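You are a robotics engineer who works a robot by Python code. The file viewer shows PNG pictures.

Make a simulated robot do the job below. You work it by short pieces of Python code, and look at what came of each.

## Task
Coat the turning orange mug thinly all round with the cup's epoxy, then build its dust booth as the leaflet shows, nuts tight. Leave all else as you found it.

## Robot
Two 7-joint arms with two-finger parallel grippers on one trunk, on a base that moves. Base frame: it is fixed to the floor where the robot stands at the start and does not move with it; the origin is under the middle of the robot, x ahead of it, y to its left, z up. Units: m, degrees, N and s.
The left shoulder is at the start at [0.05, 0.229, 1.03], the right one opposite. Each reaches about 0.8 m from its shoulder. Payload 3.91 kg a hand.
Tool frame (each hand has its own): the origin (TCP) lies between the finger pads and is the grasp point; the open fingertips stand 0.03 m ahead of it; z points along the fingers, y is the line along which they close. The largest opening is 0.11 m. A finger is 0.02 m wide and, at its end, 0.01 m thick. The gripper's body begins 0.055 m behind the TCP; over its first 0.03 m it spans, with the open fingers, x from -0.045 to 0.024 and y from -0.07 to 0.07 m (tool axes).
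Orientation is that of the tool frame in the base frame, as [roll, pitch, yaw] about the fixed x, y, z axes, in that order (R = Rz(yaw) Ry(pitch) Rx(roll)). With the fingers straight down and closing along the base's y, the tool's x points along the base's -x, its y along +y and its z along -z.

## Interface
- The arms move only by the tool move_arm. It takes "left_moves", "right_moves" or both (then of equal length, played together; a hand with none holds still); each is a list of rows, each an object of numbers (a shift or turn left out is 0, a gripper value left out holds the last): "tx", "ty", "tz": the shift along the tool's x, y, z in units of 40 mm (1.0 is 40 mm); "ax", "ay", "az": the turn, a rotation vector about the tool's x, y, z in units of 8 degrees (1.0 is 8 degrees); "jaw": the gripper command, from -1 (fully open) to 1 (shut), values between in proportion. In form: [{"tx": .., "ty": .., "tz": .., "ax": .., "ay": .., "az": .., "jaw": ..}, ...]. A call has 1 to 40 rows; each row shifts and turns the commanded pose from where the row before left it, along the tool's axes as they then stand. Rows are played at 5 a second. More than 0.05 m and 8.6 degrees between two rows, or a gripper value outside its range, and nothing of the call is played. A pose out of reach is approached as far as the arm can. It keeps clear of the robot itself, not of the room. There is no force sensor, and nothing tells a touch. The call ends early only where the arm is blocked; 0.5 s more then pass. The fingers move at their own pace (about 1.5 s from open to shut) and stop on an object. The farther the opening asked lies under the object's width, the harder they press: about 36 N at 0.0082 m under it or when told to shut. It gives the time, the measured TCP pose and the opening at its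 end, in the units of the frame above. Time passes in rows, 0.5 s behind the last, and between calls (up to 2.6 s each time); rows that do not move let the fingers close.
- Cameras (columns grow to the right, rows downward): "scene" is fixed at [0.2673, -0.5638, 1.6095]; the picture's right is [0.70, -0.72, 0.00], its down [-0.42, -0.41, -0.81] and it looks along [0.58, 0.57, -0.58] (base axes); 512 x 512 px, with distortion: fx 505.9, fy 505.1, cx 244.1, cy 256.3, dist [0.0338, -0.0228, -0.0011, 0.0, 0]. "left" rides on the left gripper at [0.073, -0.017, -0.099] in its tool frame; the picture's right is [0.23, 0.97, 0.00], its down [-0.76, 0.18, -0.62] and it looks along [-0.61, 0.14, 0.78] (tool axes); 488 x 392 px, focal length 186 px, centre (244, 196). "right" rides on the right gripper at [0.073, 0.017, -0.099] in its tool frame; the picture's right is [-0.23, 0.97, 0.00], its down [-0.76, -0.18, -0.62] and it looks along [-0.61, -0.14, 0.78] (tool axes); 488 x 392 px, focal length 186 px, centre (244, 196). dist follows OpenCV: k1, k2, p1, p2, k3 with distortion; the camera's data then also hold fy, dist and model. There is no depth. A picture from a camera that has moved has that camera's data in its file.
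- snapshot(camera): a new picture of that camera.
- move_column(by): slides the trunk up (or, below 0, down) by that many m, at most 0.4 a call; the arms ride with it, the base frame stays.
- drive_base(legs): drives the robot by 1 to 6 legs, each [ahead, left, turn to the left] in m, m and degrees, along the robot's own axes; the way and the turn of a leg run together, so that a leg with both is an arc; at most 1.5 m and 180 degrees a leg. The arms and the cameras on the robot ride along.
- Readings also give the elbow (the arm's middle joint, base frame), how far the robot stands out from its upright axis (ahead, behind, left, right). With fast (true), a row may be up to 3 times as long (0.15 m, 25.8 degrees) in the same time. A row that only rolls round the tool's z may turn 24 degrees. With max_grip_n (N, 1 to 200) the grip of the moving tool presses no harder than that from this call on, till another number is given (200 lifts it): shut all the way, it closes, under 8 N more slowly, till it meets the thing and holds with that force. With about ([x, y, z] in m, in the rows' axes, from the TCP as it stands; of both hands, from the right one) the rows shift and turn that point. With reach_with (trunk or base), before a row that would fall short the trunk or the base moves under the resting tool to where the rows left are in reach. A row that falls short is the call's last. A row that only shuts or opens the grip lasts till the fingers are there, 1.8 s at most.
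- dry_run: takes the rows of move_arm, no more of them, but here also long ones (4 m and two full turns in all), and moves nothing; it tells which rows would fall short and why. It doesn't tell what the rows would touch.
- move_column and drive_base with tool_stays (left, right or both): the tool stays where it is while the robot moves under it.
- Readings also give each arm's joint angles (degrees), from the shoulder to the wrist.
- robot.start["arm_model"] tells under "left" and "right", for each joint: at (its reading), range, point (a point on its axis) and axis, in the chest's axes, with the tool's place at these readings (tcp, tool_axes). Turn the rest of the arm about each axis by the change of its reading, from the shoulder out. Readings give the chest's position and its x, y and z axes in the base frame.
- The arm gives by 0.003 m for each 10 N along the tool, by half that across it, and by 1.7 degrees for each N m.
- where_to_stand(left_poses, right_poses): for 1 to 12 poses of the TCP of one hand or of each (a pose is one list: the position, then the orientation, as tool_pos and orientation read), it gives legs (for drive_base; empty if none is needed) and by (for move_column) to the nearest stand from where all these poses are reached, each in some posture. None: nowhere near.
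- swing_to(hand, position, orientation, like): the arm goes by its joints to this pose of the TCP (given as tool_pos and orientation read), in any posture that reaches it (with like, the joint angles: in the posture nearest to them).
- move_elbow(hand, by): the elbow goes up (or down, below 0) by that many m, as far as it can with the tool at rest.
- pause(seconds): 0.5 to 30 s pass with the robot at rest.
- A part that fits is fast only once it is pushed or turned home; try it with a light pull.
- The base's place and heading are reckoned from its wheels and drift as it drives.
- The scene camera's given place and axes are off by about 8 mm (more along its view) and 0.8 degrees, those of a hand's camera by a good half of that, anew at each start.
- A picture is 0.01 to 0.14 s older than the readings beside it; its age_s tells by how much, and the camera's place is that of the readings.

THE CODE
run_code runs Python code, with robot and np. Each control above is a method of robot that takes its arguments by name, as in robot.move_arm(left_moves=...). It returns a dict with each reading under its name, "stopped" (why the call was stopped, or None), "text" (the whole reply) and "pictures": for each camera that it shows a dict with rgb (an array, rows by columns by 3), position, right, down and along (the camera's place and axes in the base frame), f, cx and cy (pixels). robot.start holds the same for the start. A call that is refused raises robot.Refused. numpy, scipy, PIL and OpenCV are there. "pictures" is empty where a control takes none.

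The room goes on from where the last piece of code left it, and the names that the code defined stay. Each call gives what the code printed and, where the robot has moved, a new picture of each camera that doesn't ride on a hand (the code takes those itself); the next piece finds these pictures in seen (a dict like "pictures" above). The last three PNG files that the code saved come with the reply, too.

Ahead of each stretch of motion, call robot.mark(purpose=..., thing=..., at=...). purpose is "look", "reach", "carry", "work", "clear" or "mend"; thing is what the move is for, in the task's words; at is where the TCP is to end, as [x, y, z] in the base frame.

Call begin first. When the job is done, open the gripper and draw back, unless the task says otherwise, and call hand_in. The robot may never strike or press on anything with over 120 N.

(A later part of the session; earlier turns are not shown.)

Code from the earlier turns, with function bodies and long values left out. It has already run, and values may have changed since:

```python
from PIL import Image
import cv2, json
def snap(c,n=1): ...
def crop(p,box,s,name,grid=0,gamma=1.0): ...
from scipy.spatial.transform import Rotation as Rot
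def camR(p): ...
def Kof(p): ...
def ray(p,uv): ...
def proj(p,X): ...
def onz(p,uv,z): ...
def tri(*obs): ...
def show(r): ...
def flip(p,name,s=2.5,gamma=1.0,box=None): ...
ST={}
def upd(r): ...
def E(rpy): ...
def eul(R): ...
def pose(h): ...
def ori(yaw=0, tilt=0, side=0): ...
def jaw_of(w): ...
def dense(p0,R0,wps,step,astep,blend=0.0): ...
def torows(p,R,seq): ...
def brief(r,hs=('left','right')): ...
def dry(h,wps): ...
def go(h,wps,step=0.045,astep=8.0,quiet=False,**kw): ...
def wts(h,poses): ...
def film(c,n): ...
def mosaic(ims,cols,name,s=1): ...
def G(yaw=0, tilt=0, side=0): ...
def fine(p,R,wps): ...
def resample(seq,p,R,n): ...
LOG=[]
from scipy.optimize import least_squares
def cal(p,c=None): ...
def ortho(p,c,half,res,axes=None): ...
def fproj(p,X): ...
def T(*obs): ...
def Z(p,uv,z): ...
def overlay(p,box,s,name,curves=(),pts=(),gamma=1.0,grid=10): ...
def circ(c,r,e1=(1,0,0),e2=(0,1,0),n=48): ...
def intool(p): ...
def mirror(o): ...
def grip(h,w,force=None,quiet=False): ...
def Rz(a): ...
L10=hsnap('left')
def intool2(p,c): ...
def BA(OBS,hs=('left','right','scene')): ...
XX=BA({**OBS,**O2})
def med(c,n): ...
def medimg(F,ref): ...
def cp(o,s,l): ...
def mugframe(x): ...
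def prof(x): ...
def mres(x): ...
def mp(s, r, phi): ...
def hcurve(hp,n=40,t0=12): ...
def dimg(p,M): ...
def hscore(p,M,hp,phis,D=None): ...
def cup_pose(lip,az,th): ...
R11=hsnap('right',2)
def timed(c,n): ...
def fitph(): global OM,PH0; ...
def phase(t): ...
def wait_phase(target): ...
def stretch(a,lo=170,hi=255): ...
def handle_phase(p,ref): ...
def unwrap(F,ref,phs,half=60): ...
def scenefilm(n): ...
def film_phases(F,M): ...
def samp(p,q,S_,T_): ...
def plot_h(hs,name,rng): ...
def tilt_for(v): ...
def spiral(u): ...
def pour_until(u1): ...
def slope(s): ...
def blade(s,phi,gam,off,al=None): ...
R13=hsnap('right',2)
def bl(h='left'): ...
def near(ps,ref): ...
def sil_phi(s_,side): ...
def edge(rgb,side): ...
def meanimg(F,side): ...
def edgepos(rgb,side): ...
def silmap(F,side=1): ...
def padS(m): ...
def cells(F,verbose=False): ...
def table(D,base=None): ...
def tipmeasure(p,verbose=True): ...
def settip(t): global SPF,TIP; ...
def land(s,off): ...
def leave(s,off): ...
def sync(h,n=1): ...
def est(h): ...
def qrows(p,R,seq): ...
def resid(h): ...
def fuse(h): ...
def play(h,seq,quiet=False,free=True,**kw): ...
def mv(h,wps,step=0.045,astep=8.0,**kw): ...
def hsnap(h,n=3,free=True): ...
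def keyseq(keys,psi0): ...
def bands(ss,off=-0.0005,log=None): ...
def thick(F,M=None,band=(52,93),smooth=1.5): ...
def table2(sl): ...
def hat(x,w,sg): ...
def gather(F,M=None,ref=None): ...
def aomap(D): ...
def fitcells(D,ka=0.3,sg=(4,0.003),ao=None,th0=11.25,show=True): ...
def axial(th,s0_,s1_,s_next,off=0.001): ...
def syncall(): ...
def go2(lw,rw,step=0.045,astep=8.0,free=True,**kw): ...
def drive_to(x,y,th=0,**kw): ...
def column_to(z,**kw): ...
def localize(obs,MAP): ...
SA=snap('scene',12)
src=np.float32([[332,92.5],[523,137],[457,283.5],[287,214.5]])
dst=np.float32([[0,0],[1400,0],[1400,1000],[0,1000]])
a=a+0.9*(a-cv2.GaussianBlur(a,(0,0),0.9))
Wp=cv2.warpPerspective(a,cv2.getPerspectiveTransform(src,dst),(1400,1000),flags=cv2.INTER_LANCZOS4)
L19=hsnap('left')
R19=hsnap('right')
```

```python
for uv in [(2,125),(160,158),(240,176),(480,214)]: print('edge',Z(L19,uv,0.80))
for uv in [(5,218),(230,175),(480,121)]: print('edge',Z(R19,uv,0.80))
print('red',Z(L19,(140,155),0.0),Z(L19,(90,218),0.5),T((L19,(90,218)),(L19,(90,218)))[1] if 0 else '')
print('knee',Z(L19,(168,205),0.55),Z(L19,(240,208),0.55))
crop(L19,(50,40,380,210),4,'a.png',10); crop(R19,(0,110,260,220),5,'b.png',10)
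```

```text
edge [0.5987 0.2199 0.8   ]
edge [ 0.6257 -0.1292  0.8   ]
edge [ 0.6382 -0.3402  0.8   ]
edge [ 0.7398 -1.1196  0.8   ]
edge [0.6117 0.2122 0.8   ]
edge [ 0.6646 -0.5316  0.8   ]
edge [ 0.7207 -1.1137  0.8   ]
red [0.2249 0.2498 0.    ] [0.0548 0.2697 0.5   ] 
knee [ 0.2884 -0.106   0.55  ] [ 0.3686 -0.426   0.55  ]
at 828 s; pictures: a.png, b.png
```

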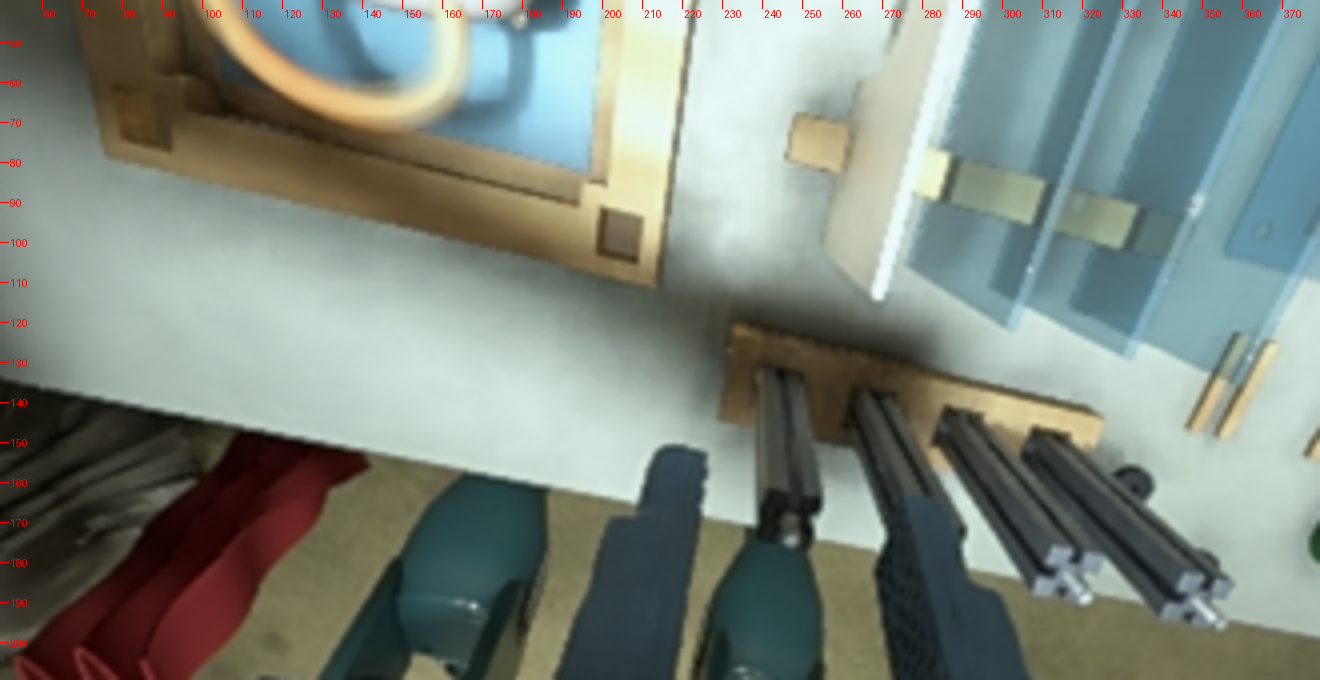

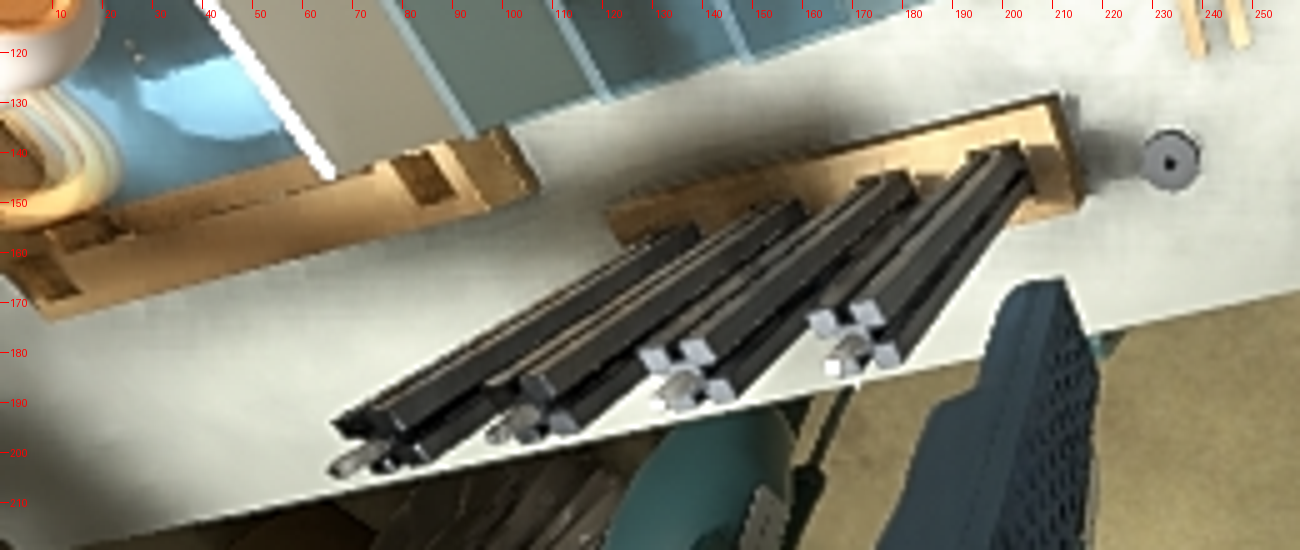

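```python
WB,thB=localize([(L19,'hFR',(204.3,98.3)),(L19,'hFL',(85.5,69.5)),(L19,'wpN',(268.7,114)),(L19,'bFR',(213.3,111)),(L19,'bFL',(75.5,78)),(R19,'hFR',(85,145)),(R19,'hFL',(9,165)),(R19,'wpN',(66,145)),(R19,'bFR',(97,151.5)),(R19,'bFL',(9,173.5))],XX)
for k in('hFL','hFR','hBL','hBR'): print(k,WB(XX[k]))
print(T((L19,(247.2,174.5)),(R19,(66.5,203.5))),T((L19,(320.5,188.7)),(R19,(131,190))),T((L19,(354,195.3)),(R19,(166,183))))
print('p4 corners',[T((L19,a),(R19,b)) for a,b in[((346,184.5),(164,174)),((353.3,186),(172.5,172))]])
print('p3 corners',[T((L19,a),(R19,b)) for a,b in[((313.7,178),(130.3,181.3)),((321.5,179.7),(139,179.7))]])
print('nutB',T((L19,(332.5,160.5)),(R19,(233.3,141.8))),'cap1',T((L19,(390,173.5)),(R19,(308,124.3))),'yel1',T((L19,(424.5,143.5)),(R19,(322,72.3))),'nutC',T((L19,(451.5,167.3)),(R19,(384.3,79.3))))
print('roof holes',T((L19,(365,96.7)),(R19,(210.7,67.3))),T((L19,(451,120.5)),(R19,(327.7,32))))
print('rack',T((L19,(324.5,143)),(R19,(210.5,128.5))))
```

```text
shift [-6.9  3.5 -1.1] turn 0.12 rms px 0.98
hFL [0.78   0.0045 0.8382]
hFR [ 0.7991 -0.2146  0.8387]
hBL [1.     0.0232 0.8382]
hBR [ 1.0188 -0.1962  0.8383]
(array([ 0.7475, -0.3153,  1.0287]), [array([ 0.2, -0.7]), array([0.2, 0.7])]) (array([ 0.7572, -0.4248,  1.0286]), [array([ 0.1, -0.4]), array([0.1, 0.4])]) (array([ 0.7618, -0.4793,  1.0286]), [array([ 0. , -0.1]), array([0. , 0.1])])
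p4 corners [(array([ 0.7685, -0.4713,  1.0103]), [array([ 0.1, -0.2]), array([0. , 0.2])]), (array([ 0.7695, -0.4845,  1.0096]), [array([ 0.1, -0.2]), array([0.1, 0.2])])]
p3 corners [(array([ 0.7639, -0.4166,  1.0112]), [array([ 0.1, -0.3]), array([0.1, 0.3])]), (array([ 0.7644, -0.4302,  1.0102]), [array([ 0.1, -0.2]), array([0.1, 0.2])])]
nutB (array([ 0.7539, -0.5564,  0.8069]), [array([-0.2,  0.6]), array([-0.1, -0.7])]) cap1 (array([ 0.7684, -0.7333,  0.8024]), [array([-0.2,  0.5]), array([-0. , -0.6])]) yel1 (array([ 0.8647, -0.758 ,  0.8038]), [array([-0.1,  0.1]), array([ 0. , -0.2])]) nutC (array([ 0.8351, -0.8847,  0.8019]), [array([-0.3,  0.4]), array([ 0.1, -0.6])])
roof holes (array([ 0.9043, -0.5383,  0.817 ]), [array([-0.1,  0.2]), array([-0.1, -0.3])]) (array([ 0.9248, -0.7592,  0.8188]), [array([-0.2,  0.2]), array([ 0. , -0.4])])
rack (array([ 0.7902, -0.5098,  0.8111]), [array([ 0.1, -0.1]), array([0. , 0.1])])
at 828 s; pictures: none, as the robot has not moved
```

```python
YB=4.75+thB
def efit(pics,fn,x0,scale,radii=(4,2.5,1.5,1.5),prior=None,minsig=6,verbose=True):
    """fn(x,p) -> list of (A,B[,polarity]) segments or (N,3) polylines; polarity +1: brighter on the left of A->B as seen in the picture"""
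    x=np.array(x0,float); scale=np.array(scale,float)
    def pts(x,p):
        P=[];Tn=[];S=[]
        for sg in fn(x,p):
            pol=0
            if isinstance(sg,tuple):
                A,B=np.array(sg[0]),np.array(sg[1]); pol=sg[2] if len(sg)>2 else 0; n=sg[3] if len(sg)>3 else 8; u=np.linspace(0.15,0.85,n)[:,None]; P.append(A+(B-A)*u); Tn.append(np.tile(B-A,(n,1))); S+= [pol]*n
            else: P.append(sg[:-1]); Tn.append(np.roll(sg[:-1],-1,0)-np.roll(sg[:-1],1,0) if np.allclose(sg[0],sg[-1]) else np.diff(sg,axis=0)); S+=[0]*(len(sg)-1)
        return np.vstack(P),np.vstack(Tn),np.array(S)
    cams=[cal(p) for p in pics]; imgs=[cv2.GaussianBlur(p['rgb'].astype(np.float32),(0,0),0.5) for p in pics]
    for rad in radii:
        data=[]
        for p,q,im in zip(pics,cams,imgs):
            P,Tn,S=pts(x,p); uv=fproj(q,P); t=fproj(q,P+Tn*1e-3)-uv; t/=np.linalg.norm(t,axis=1,keepdims=True)+1e-12; n=np.c_[t[:,1],-t[:,0]]
            o=np.arange(-rad-1,rad+1.01,0.25); Q=(uv[:,None]+o[None,:,None]*n[:,None]).astype(np.float32)
            pr=sum(cv2.remap(im,Q[...,0]+np.float32(k)*t[:,:1].astype(np.float32),Q[...,1]+np.float32(k)*t[:,1:].astype(np.float32),cv2.INTER_CUBIC) for k in(-0.7,0,0.7))/3
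            d=(pr[:,4:]-pr[:,:-4]); g=np.where(S[:,None]==0,np.linalg.norm(d,axis=2)/1.7,d.mean(2)*S[:,None]); oo=o[2:-2]
            i=(g[:,2:-2]*np.exp(-0.5*(oo[2:-2]/(1.5*rad))**2)).argmax(1)+2; k=np.arange(len(i)); a,b,c=g[k,i-2],g[k,i],g[k,i+2]
            off=oo[i]+np.clip(0.5*(a-c)/np.minimum(a-2*b+c,-1e-3),-1,1)*0.5
            ok=(b>minsig)&(uv[:,0]>2)&(uv[:,0]<im.shape[1]-3)&(uv[:,1]>2)&(uv[:,1]<im.shape[0]-3)
            data.append((uv+off[:,None]*n,n,ok))
        def f(z):
            xx=z*scale; r=[(((fproj(q,pts(xx,p)[0])-m)*n).sum(1))[ok] for p,q,(m,n,ok) in zip(pics,cams,data)]
            r.append((z-np.array(x0)/scale)*(0.02 if prior is None else np.array(prior))); return np.concatenate(r)
        s=least_squares(f,x/scale,loss='cauchy',f_scale=0.5,diff_step=None); x=s.x*scale
    if verbose: print('efit',np.round(x,5),'n',len(s.fun),'med|r| %.2f'%np.median(np.abs(s.fun)))
    return x
def sq(c,half,yaw,z=None):
    R=Rz(yaw); P=[np.array(c)+R.apply([a*half,b*half,0]) for a,b in((1,1),(-1,1),(-1,-1),(1,-1),(1,1))]; return np.array(P)
def segs(P,pol=0,n=8): return [(P[i],P[i+1],pol,n) for i in range(len(P)-1)]
robot.mark(purpose='reach',thing='first post',at=[0.7475,-0.315,0.997])
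mv('left',[([0.7475,-0.315,1.085],G(YB,0))],step=0.025)
L20=hsnap('left')
cs=[sq([0.7475,-0.315,1.011],0.01,YB),sq([0.7521,-0.370,1.011],0.01,YB),sq(WB(XX['hFR']),0.0108,YB)]
overlay(L20,(170,40,350,220),6,'a.png',cs,[[0.7475,-0.315,1.029]],gamma=0.7)
```

```text
t=829.3 left at [ 0.7475 -0.315   1.085 ] res mm [-0.5 -0.2  0.7] deg [ 0.  -0.1 -0.1] open 0.0377 q [107.2, 3.3, -98.0, 112.8, -76.5, 77.2, 110.8]
at 830 s; pictures: scene, a.png
```

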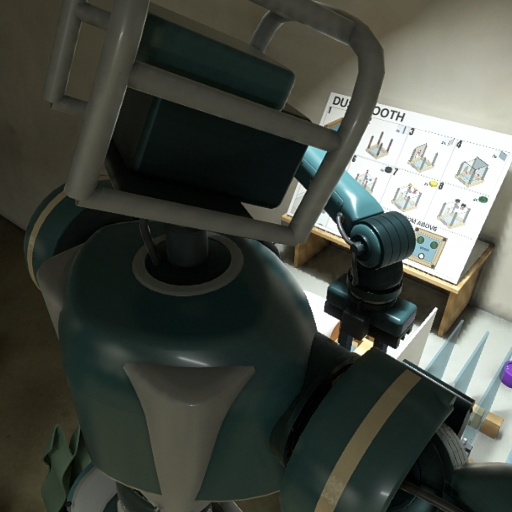

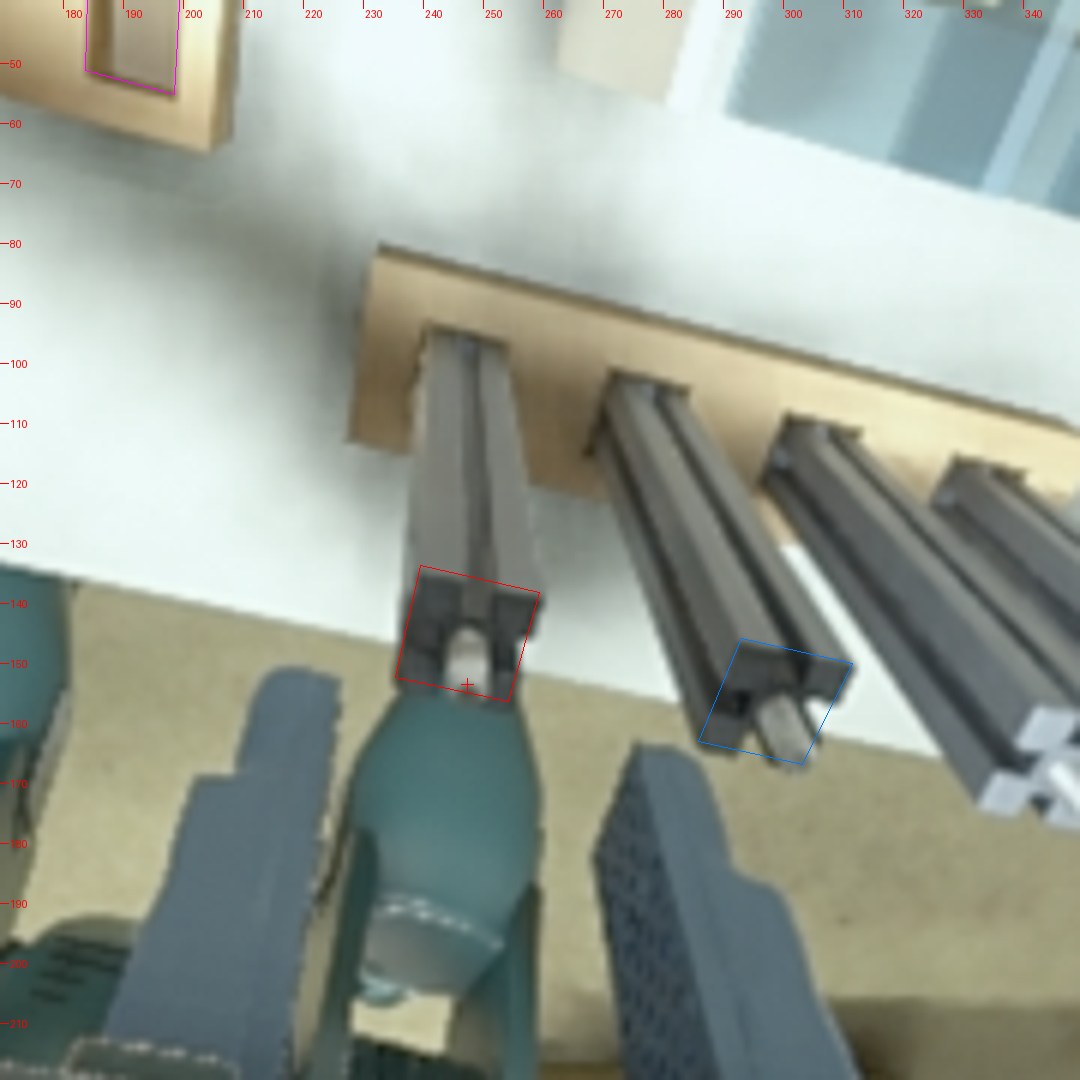

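```python
def grip(h,w,force=None,quiet=False):
    kw={} if force is None else {'max_grip_n':force}
    r=upd(robot.move_arm(**{h+'_moves':[{'jaw':1.0 if w is None else jaw_of(w)}]},**kw)); e,ea=resid(h)
    if not quiet: print('t=%s %s grip open %s res mm %s deg %s'%(r['t'],h,r[h+'_opening'],np.round(e*1000,1),np.round(ea,1)))
    return r
mv('left',[([0.7472,-0.315,0.998],None)],step=0.03)
L21=hsnap('left',2)
grip('left',None)
robot.mark(purpose='carry',thing='first post to the back left socket',at=[1.0,0.023,1.045])
mv('left',[([0.7472,-0.315,1.03],None,None,0.016),([0.75,-0.30,1.09],None)],step=0.03)
L22=hsnap('left');R22=hsnap('right')
crop(L22,(190,70,310,240),6,'a.png',10,0.7); crop(R22,(0,100,200,230),6,'b.png',10); crop(L21,(190,70,310,240),6,'c.png',10,0.7)
```

```text
t=833.8 left at [ 0.7472 -0.315   0.998 ] res mm [-0.2 -0.6  1.1] deg [ 0. -0. -0.] open 0.0377 q [99.1, 0.3, -108.2, 111.8, -88.0, 69.8, 113.8]
t=835.0 left grip open 0.0217 res mm [-0.  -0.3  1. ] deg [ 0.  -0.1 -0. ]
t=836.6 left at [ 0.75 -0.3   1.09] res mm [-1.  -0.4 -0.8] deg [ 0. -0. -0.] open 0.0217 q [107.5, 6.3, -97.5, 115.2, -76.4, 77.8, 110.4]
at 838 s; pictures: scene, a.png, b.png, c.png
```

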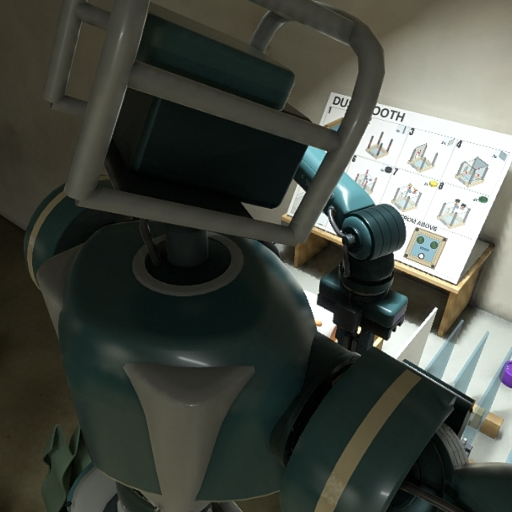

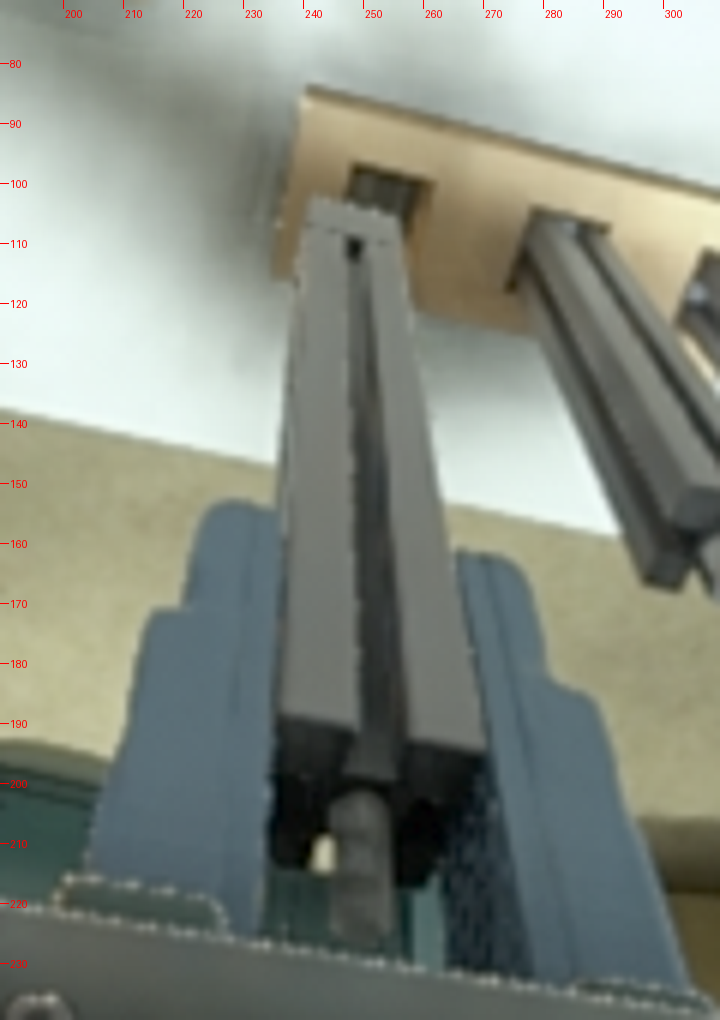

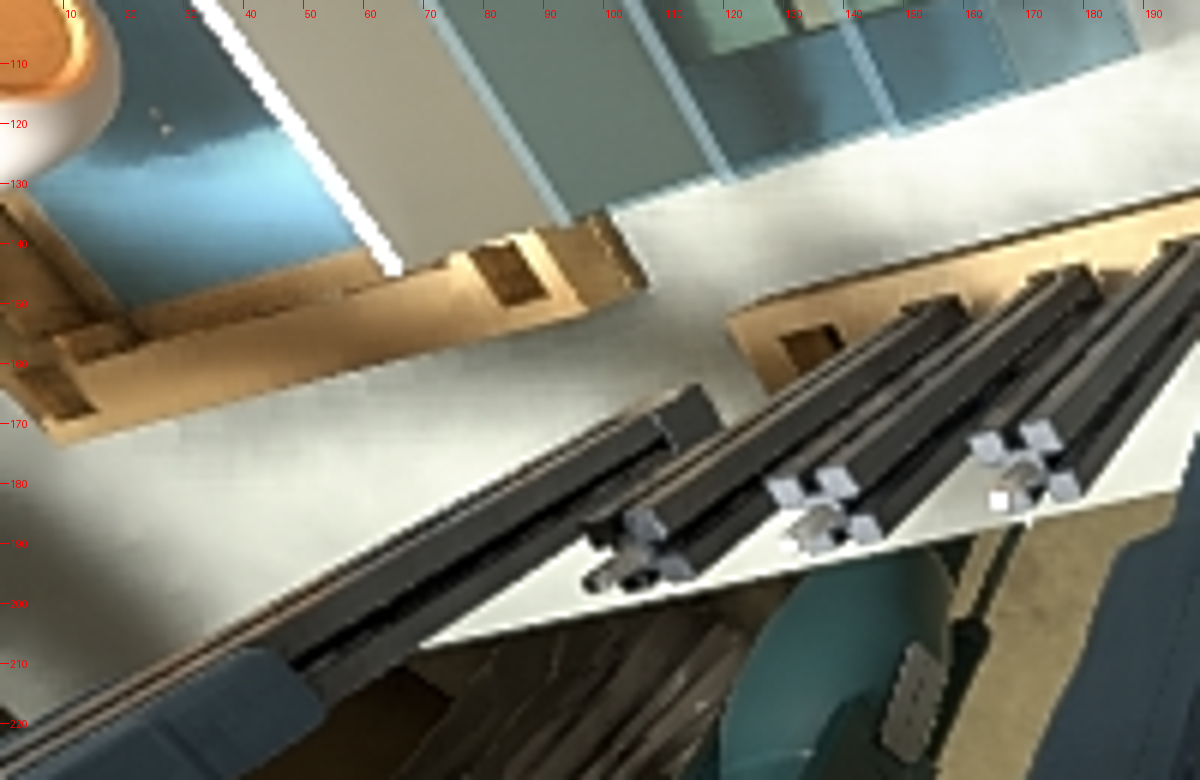

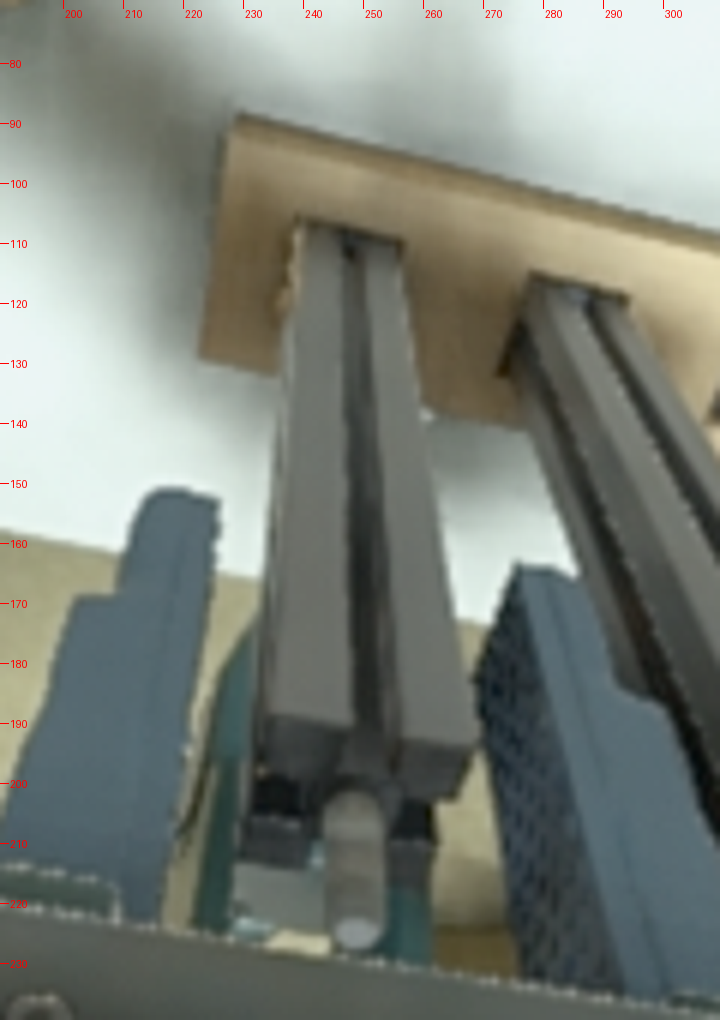

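```python
lt=intool(L22)
X,e=T((L22,(255,105.3)),(R22,(115,163.3))); print(L22['tR'].inv().apply(X-L22['tp']),e)
X,e=T((L22,(255.5,110.3)),(R22,(107.5,168))); print(L22['tR'].inv().apply(X-L22['tp']),e)
for z in(0.19,0.195,0.2): print([onz(lt,uv,z) for uv in[(241.3,102.3),(255,105.3)]])
for z in(0.17,0.175): print([onz(lt,uv,z) for uv in[(240,106.7),(255.5,110.3)]])
for z in(-0.012,-0.014,-0.016): print([onz(lt,uv,z) for uv in[(236,188),(270.7,195)]])
BLh=WB(XX['hBL'])
mv('left',[([0.76,-0.25,1.17],None),([0.80,-0.17,1.235],None),([0.95,0.0,1.235],None),([BLh[0],BLh[1],1.17],None),([BLh[0],BLh[1],1.075],None)])
L23=hsnap('left')
overlay(L23,(190,50,310,170),9,'a.png',[sq(BLh,0.0108,YB)],gamma=0.8); flip(L23,'b.png')
```

```text
[0.0108 0.0109 0.1983] [array([ 0.1, -0.4]), array([0.1, 0.3])]
[0.0101 0.0108 0.1737] [array([ 0.1, -0.5]), array([0.1, 0.3])]
[array([ 0.0114, -0.0103,  0.19  ]), array([0.012 , 0.0101, 0.19  ])]
[array([ 0.0104, -0.0101,  0.195 ]), array([0.011 , 0.0106, 0.195 ])]
[array([ 0.0093, -0.0099,  0.2   ]), array([0.0099, 0.0111, 0.2   ])]
[array([ 0.01  , -0.0115,  0.17  ]), array([0.0103, 0.0104, 0.17  ])]
[array([ 0.0088, -0.0113,  0.175 ]), array([0.0091, 0.0109, 0.175 ])]
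[array([ 0.0068, -0.0099, -0.012 ]), array([ 0.0064,  0.0128, -0.012 ])]
[array([ 0.0083, -0.0102, -0.014 ]), array([ 0.0078,  0.0121, -0.014 ])]
[array([ 0.0097, -0.0104, -0.016 ]), array([ 0.0093,  0.0113, -0.016 ])]
t=844.4 left at [0.9999 0.0232 1.075 ] res mm [ 0.3  0.6 -0.6] deg [ 0.  -0.1 -0. ] open 0.0217 q [96.3, 45.0, -97.1, 80.7, -85.1, 88.0, 39.4]
at 845 s; pictures: scene, a.png, b.png
```

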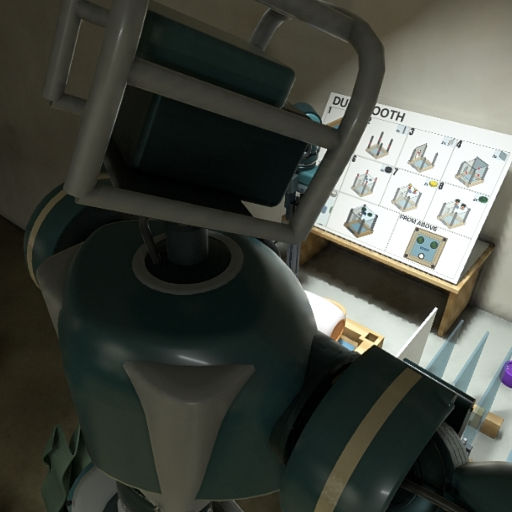

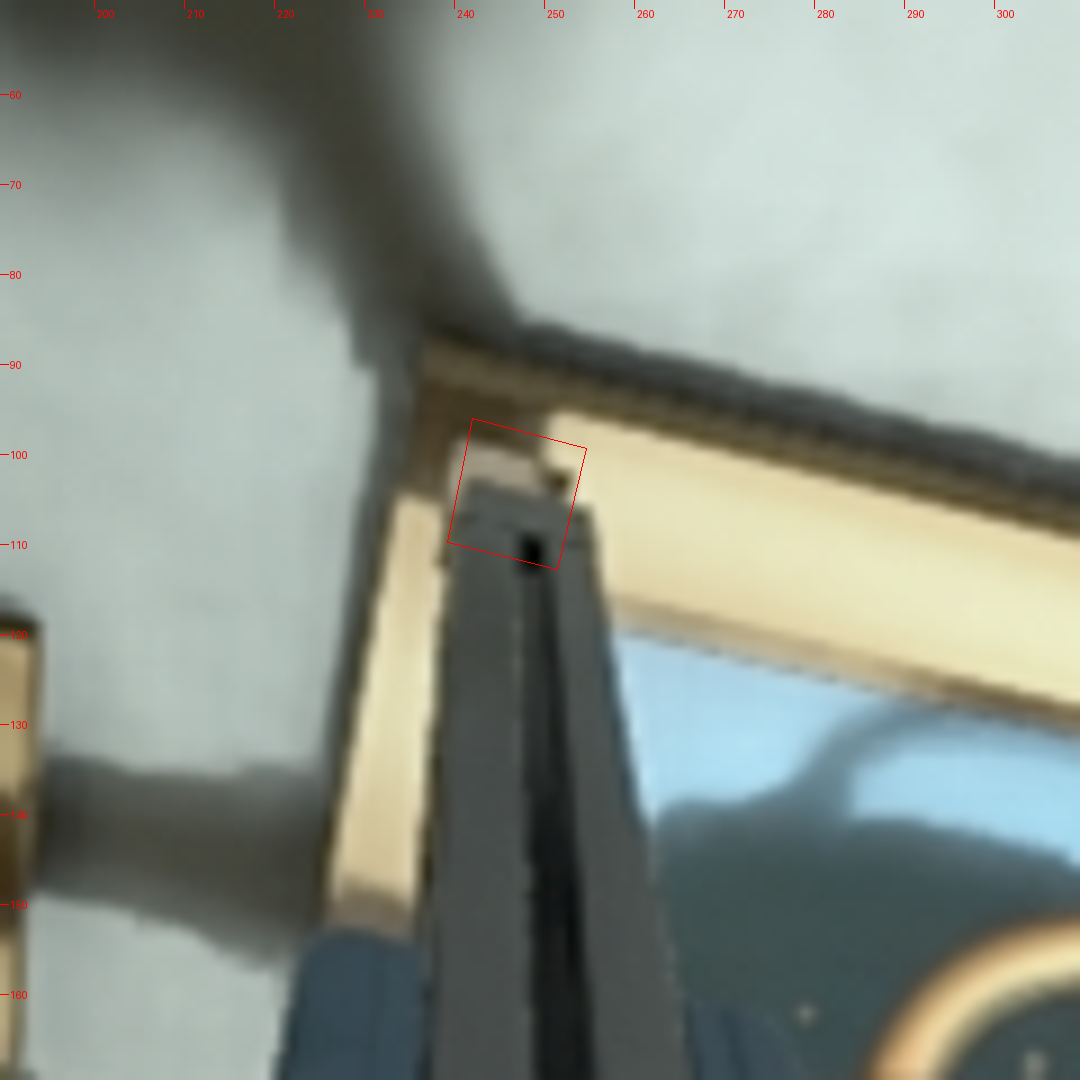

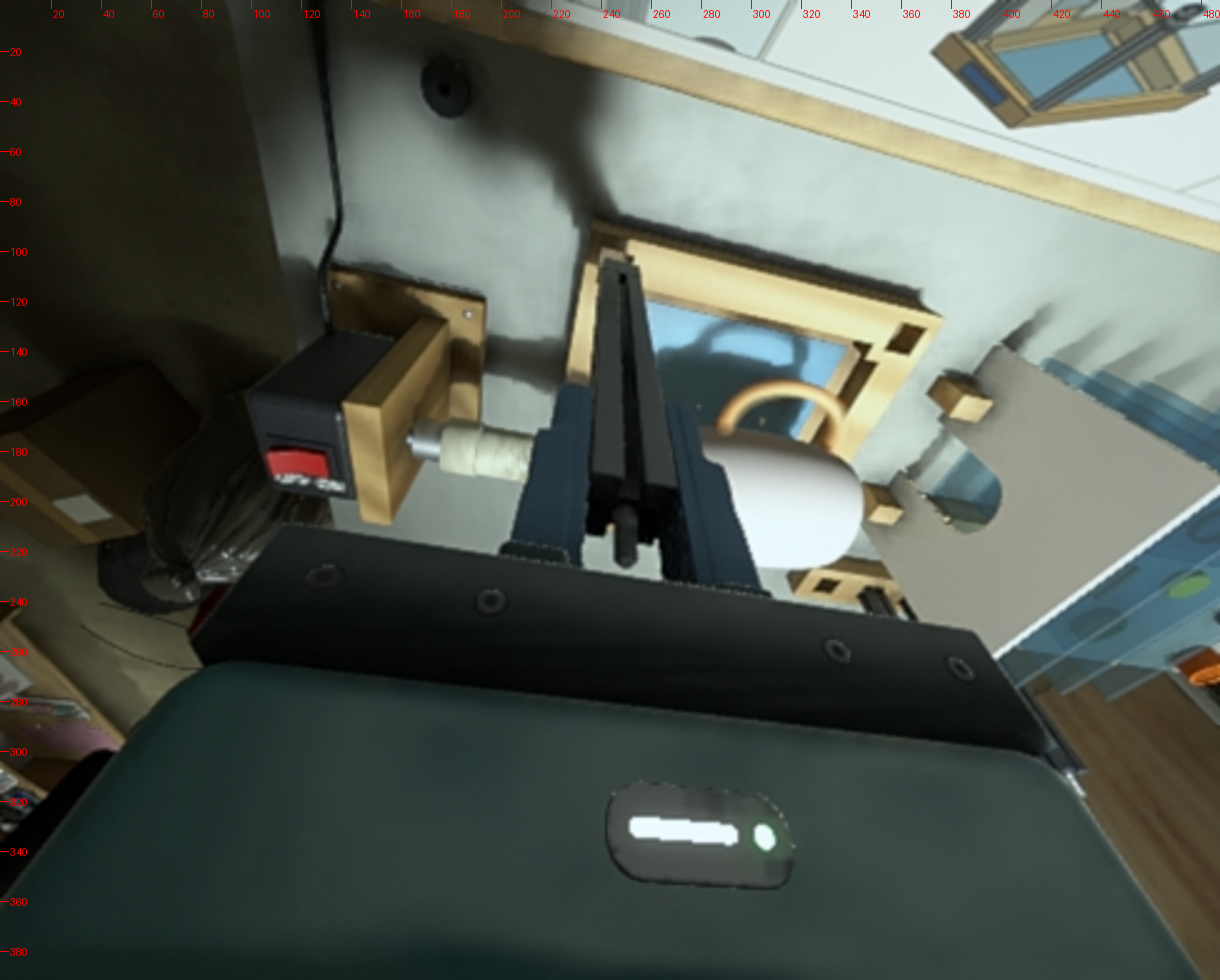

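```python
def corner(x,a,b): return np.array([x[0],x[1],x[3]])+Rz(x[2]).apply([a*0.11,b*0.11,0])
CN={'BL':(1,1),'BR':(1,-1),'FL':(-1,1),'FR':(-1,-1)}
def base_model(sel):
    def fn(x,p):
        holes,edges=sel[id(p)]; out=[]
        for h in holes:
            nm,idx=(h,range(4)) if isinstance(h,str) else h
            S=segs(sq(corner(x,*CN[nm]),x[4],x[2]),0,6); out+=[S[i] for i in idx]
        P=sq([x[0],x[1],x[3]],x[5],x[2])   # edges 0 left,1 front,2 right,3 back
        for i,u0,u1 in edges: out.append((P[i]+(P[i+1]-P[i])*u0,P[i]+(P[i+1]-P[i])*u1,0,12))
        return out
    return fn
def draw_base(p,x,box,s,name,gamma=1):
    overlay(p,box,s,name,[sq(corner(x,*c),x[4],x[2]) for c in CN.values()]+[sq([x[0],x[1],x[3]],x[5],x[2])],gamma=gamma)
xB=efit([R11],base_model({id(R11):(['BL','FL','BR'],[(1,0.02,0.8),(3,0.02,0.98),(0,0.7,1.0)])}),[0.9064,-0.0995,4.75,0.838,0.0112,0.13],[.001,.001,.1,.001,.001,.001],prior=[.02,.02,.02,2,.02,.02])
draw_base(R11,xB,(130,0,340,200),5,'a.png',1.5)
c=WB([0.9064,-0.0995,0.838])
x23=efit([L23],base_model({id(L23):(['BR'],[(3,0.02,0.85),(0,0.1,0.55),(2,0.6,1.0)])}),[c[0]-.002,c[1]+.002,YB,0.838,xB[4],xB[5]],[.001,.001,.1,.001,.001,.001],prior=[.02,.02,.02,2,3,3])
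draw_base(L23,x23,(215,70,395,190),7,'b.png')
x20=efit([L20,L19],base_model({id(L20):(['FR'],[(1,0.3,1.0),(2,0,0.25)]),id(L19):(['FR','FL'],[(1,0,1),(2,0,0.5),(0,0.7,1)])}),[c[0],c[1],YB,0.838,xB[4],xB[5]],[.001,.001,.1,.001,.001,.001],prior=[.02,.02,.02,2,3,3])
for x in(x23,x20): print([corner(x,*c_)[:2] for c_ in CN.values()])
```

```text
efit [ 0.9054 -0.0999  4.7456  0.8391  0.0111  0.1298] n 113 med|r| 0.11
efit [ 0.8966 -0.095   5.2321  0.8403  0.0106  0.1299] n 65 med|r| 0.06
efit [ 0.8978 -0.0956  5.2096  0.8394  0.0111  0.13  ] n 125 med|r| 0.14
[array([0.9961, 0.0246]), array([ 1.0162, -0.1945]), array([0.777 , 0.0045]), array([ 0.7971, -0.2146])]
[array([0.9974, 0.0239]), array([ 1.0174, -0.1952]), array([0.7783, 0.004 ]), array([ 0.7983, -0.2151])]
at 845 s; pictures: a.png, b.png
```

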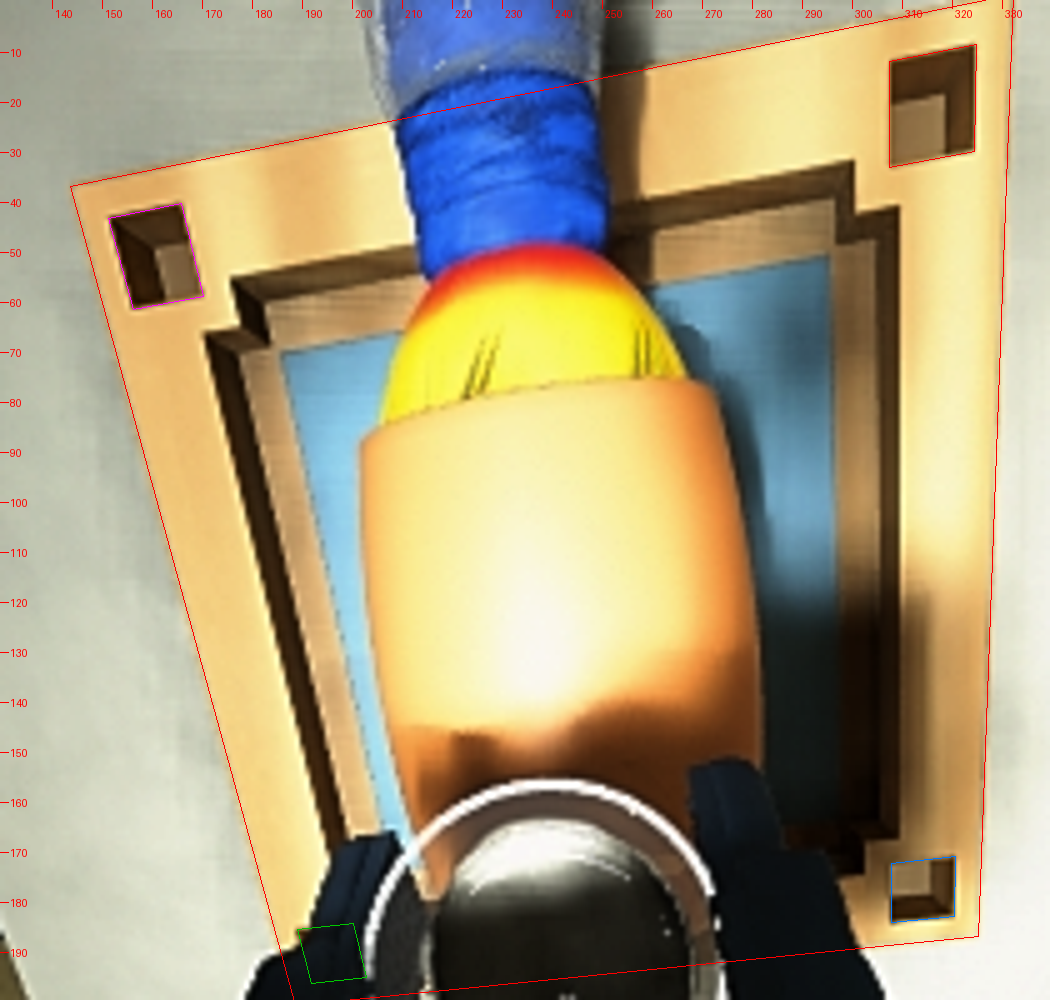

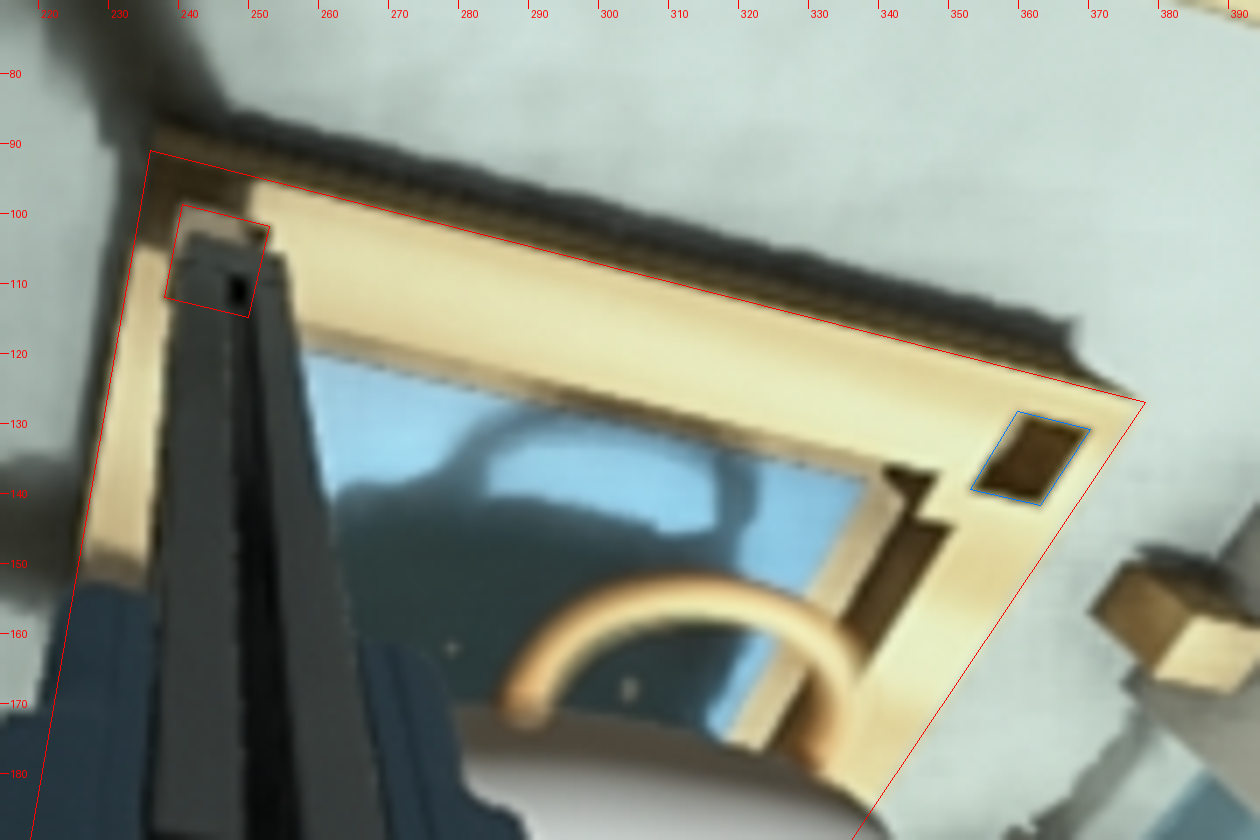

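```python
YB=5.22; xb=x23.copy(); xb[3]=0.840; xb[4]=0.0111
FOOT=np.array([0.0,0.0004,0.198])
def foot_pose(c,z,foot,yaw=None,dx=(0,0)):
    R=G(YB if yaw is None else yaw,0); return np.array([c[0]+dx[0],c[1]+dx[1],z])-R.apply(foot),R
mv('left',[foot_pose(corner(xb,1,1),0.846,FOOT)],step=0.012)
L24=hsnap('left')
x24=efit([L24],base_model({id(L24):(['BR'],[(3,0.02,0.85),(0,0.1,0.45),(2,0.7,1.0)])}),xb,[.001,.001,.1,.001,.001,.001],prior=[.02,.02,.02,4,4,4])
p_,R_=est('left'); ft=p_+R_.apply(FOOT); print(ft,corner(x24,1,1))
overlay(L24,(225,80,275,125),20,'a.png',[sq(corner(x24,1,1),0.0111,YB),sq(ft,0.0105,YB)],gamma=0.7,grid=5)
```

```text
t=848.8 left at [0.9961 0.025  1.044 ] res mm [ 0.9 -0.3  0.3] deg [-0.1 -0.   0.2] open 0.0217 q [93.3, 45.5, -97.9, 81.5, -86.8, 84.8, 40.3]
efit [ 0.8955 -0.0931  5.0193  0.84    0.0106  0.13  ] n 65 med|r| 0.08
[0.9963 0.0244 0.8461] [0.9955 0.0261 0.84  ]
at 849 s; pictures: scene, a.png
```

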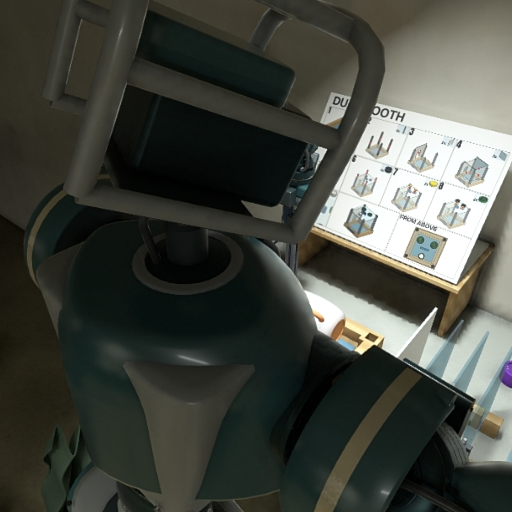

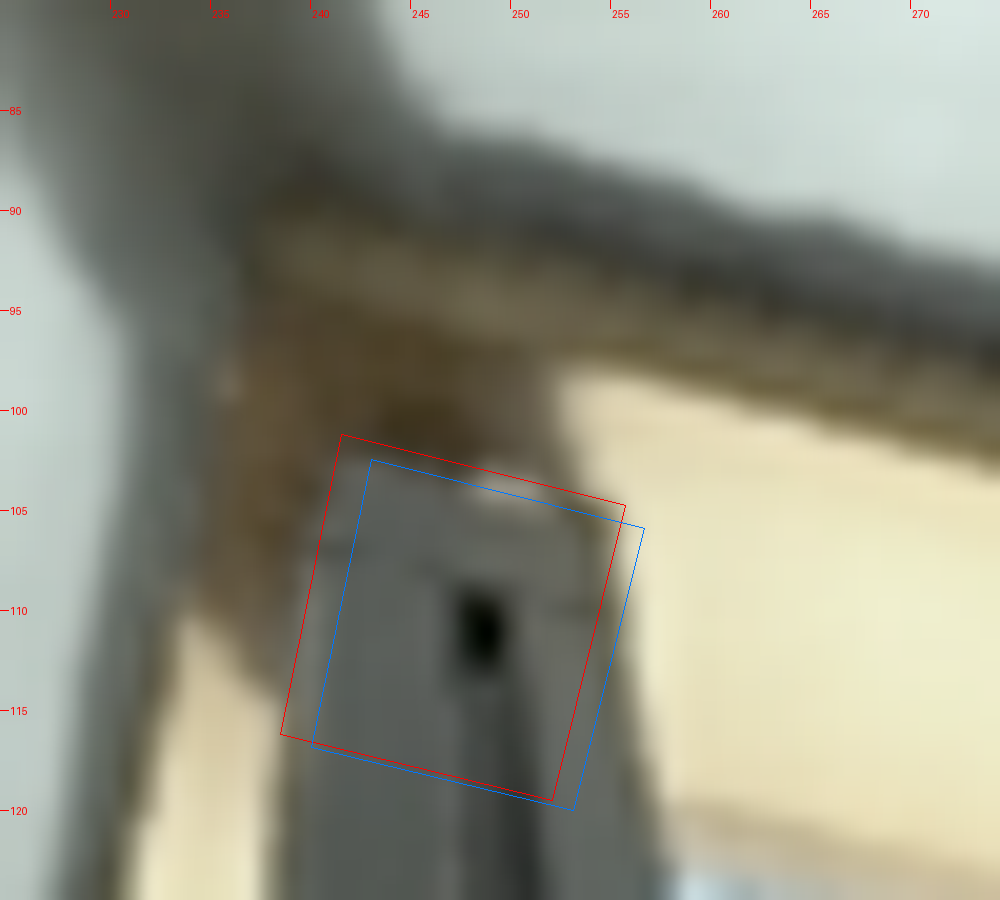

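```python
MOUNT={}
for h in('left','right'):
    l=[p for p in LOG if p['hand']==h]
    pos=np.array([p['tR'].inv().apply(p['position']-p['tp']) for p in l]); Rs=Rot.concatenate([p['tR'].inv()*Rot.from_matrix(camR(p)) for p in l])
    MOUNT[h]=(np.median(pos,0),Rot.from_rotvec(np.median((Rs*Rs[0].inv()).as_rotvec(),0))*Rs[0])
    print(h,MOUNT[h][0]*1000,np.round(np.linalg.norm(pos-MOUNT[h][0],axis=1)*1000,1),np.round(np.degrees((Rs*MOUNT[h][1].inv()).magnitude()),2))
def place(p,tp=None,tR=None):
    if tp is not None: p['tp'],p['tR']=np.array(tp),tR
    m,Q=MOUNT[p['hand']]; p['position']=p['tp']+p['tR'].apply(m); p['right'],p['down'],p['along']=(p['tR']*Q).as_matrix().T; return p
def hsnap(h,n=3,free=True):
    p=snap(h,n); p['hand']=h; p['base']=list(ST['robot x, y, heading']); p['open']=ST[h+'_opening']; p['raw']=(p['position'].copy(),camR(p))
    place(p,*(est(h) if free else pose(h))); LOG.append(p); return p
for p in(L19,L20,L21,L22,L23,L24,R19,R22): place(p)
LT=intool(L24); RT=intool(R22)
for p in(L23,L24):
    x=efit([p],base_model({id(p):(['BR'],[(3,0.02,0.85),(0,0.1,0.45),(2,0.7,1.0)])}),xb,[.001,.001,.1,.001,.001,.001],prior=[.02,.02,.02,4,4,4]); print(corner(x,1,1))
x24=x
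for z in(0.198,): print([onz(LT,uv,z) for uv in[(241.3,102.3),(255,105.3)]])
overlay(L24,(225,80,275,125),20,'a.png',[sq(corner(x24,1,1),0.0111,YB),sq(ft,0.0105,YB)],gamma=0.7,grid=5)
```

```text
left [ 74.1242 -18.3925 -99.2457] [2.9 2.2 3.2 0.7 0.6 2.9 2.3 1.  1.6 1.8 1.6 1.9 1.5 2.3 1.3 0.7 1.3 1.8
 1.  2. ] [0.17 0.12 0.15 0.08 0.16 0.07 0.2  0.16 0.11 0.15 0.16 0.06 0.14 0.13
 0.11 0.12 0.16 0.14 0.21 0.1 ]
right [ 73.253   17.087  -98.5276] [1.2 0.9 1.3 1.7 1.9 1.3 0.4 1.3 2.1 0.5 1.3 0.5 0.8 2.4 1.1 0.9 0.4 0.5] [0.1  0.14 0.25 0.32 0.36 0.11 0.19 0.16 0.02 0.08 0.14 0.15 0.09 0.18
 0.09 0.15 0.12 0.12]
efit [ 0.8977 -0.0946  5.2347  0.84    0.0105  0.1298] n 66 med|r| 0.08
[0.9972 0.025  0.84  ]
efit [ 0.8963 -0.0946  5.1417  0.84    0.0106  0.1299] n 65 med|r| 0.06
[0.996  0.0248 0.84  ]
[array([ 0.0105, -0.0109,  0.198 ]), array([0.0112, 0.0098, 0.198 ])]
at 849 s; pictures: a.png
```

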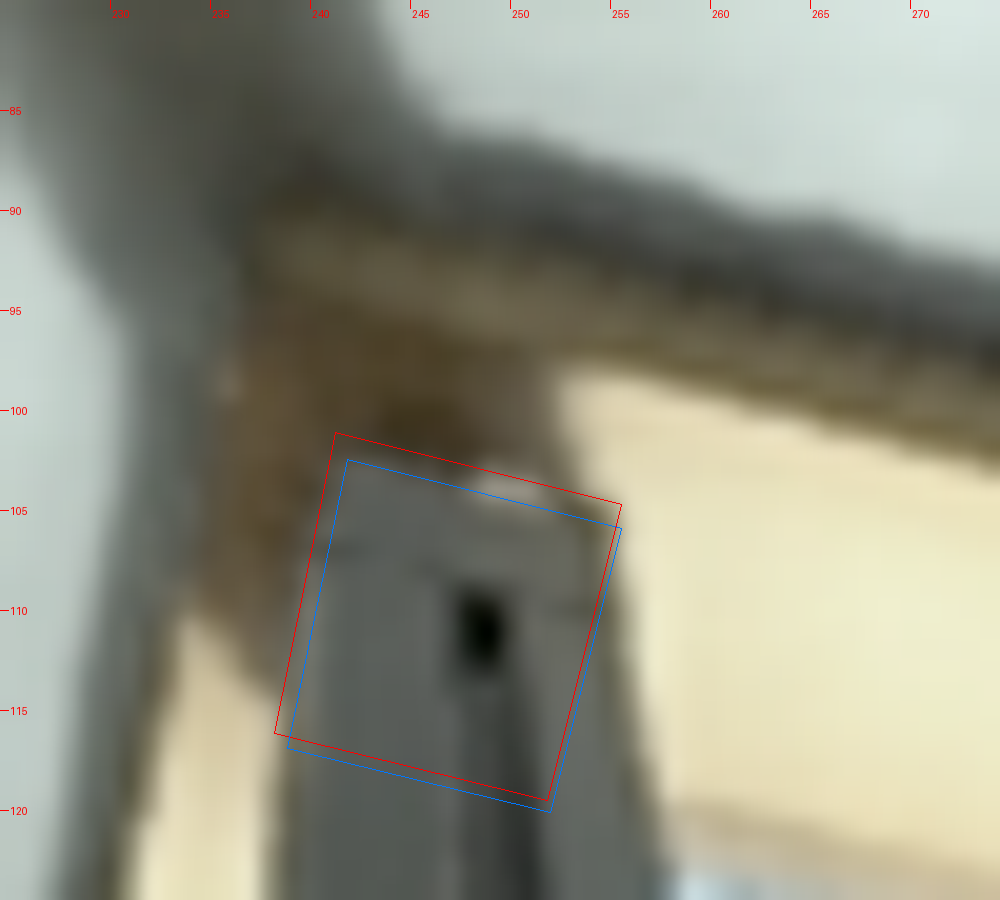

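```python
import inspect
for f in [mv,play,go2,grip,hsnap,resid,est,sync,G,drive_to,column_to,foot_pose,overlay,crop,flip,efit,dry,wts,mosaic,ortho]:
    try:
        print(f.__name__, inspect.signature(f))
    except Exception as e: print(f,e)
print(est('left')); print(pose('left'))
p=hsnap('left','l_now',True)
print(p.keys())
```

```text
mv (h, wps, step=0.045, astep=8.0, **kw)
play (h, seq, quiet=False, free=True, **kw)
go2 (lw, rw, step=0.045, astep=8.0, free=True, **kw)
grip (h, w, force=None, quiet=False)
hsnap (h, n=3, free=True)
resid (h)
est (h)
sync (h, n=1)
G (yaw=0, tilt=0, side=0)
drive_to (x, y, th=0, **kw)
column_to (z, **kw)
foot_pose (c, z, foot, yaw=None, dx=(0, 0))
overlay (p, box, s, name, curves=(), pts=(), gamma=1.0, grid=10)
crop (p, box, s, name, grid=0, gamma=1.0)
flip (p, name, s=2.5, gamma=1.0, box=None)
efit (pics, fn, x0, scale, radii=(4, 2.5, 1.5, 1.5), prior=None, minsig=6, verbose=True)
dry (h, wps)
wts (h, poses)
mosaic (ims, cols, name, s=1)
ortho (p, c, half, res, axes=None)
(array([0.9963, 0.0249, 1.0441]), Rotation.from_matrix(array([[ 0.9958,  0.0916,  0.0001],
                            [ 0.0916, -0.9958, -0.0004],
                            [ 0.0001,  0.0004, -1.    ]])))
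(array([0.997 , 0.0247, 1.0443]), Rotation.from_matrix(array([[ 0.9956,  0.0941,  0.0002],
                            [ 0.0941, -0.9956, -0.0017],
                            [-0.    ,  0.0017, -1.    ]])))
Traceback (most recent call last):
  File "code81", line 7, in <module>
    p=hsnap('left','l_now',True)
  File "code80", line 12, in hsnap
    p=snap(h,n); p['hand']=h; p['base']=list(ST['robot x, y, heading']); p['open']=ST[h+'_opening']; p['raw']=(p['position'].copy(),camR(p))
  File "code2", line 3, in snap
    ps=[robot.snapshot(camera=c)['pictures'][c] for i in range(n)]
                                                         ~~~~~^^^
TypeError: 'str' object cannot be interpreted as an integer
at 849 s; pictures: none, as the robot has not moved
```

```python
p=hsnap('left',3,True)
flip(p,'l_now.png')
```

```text
at 853 s; pictures: l_now.png
```

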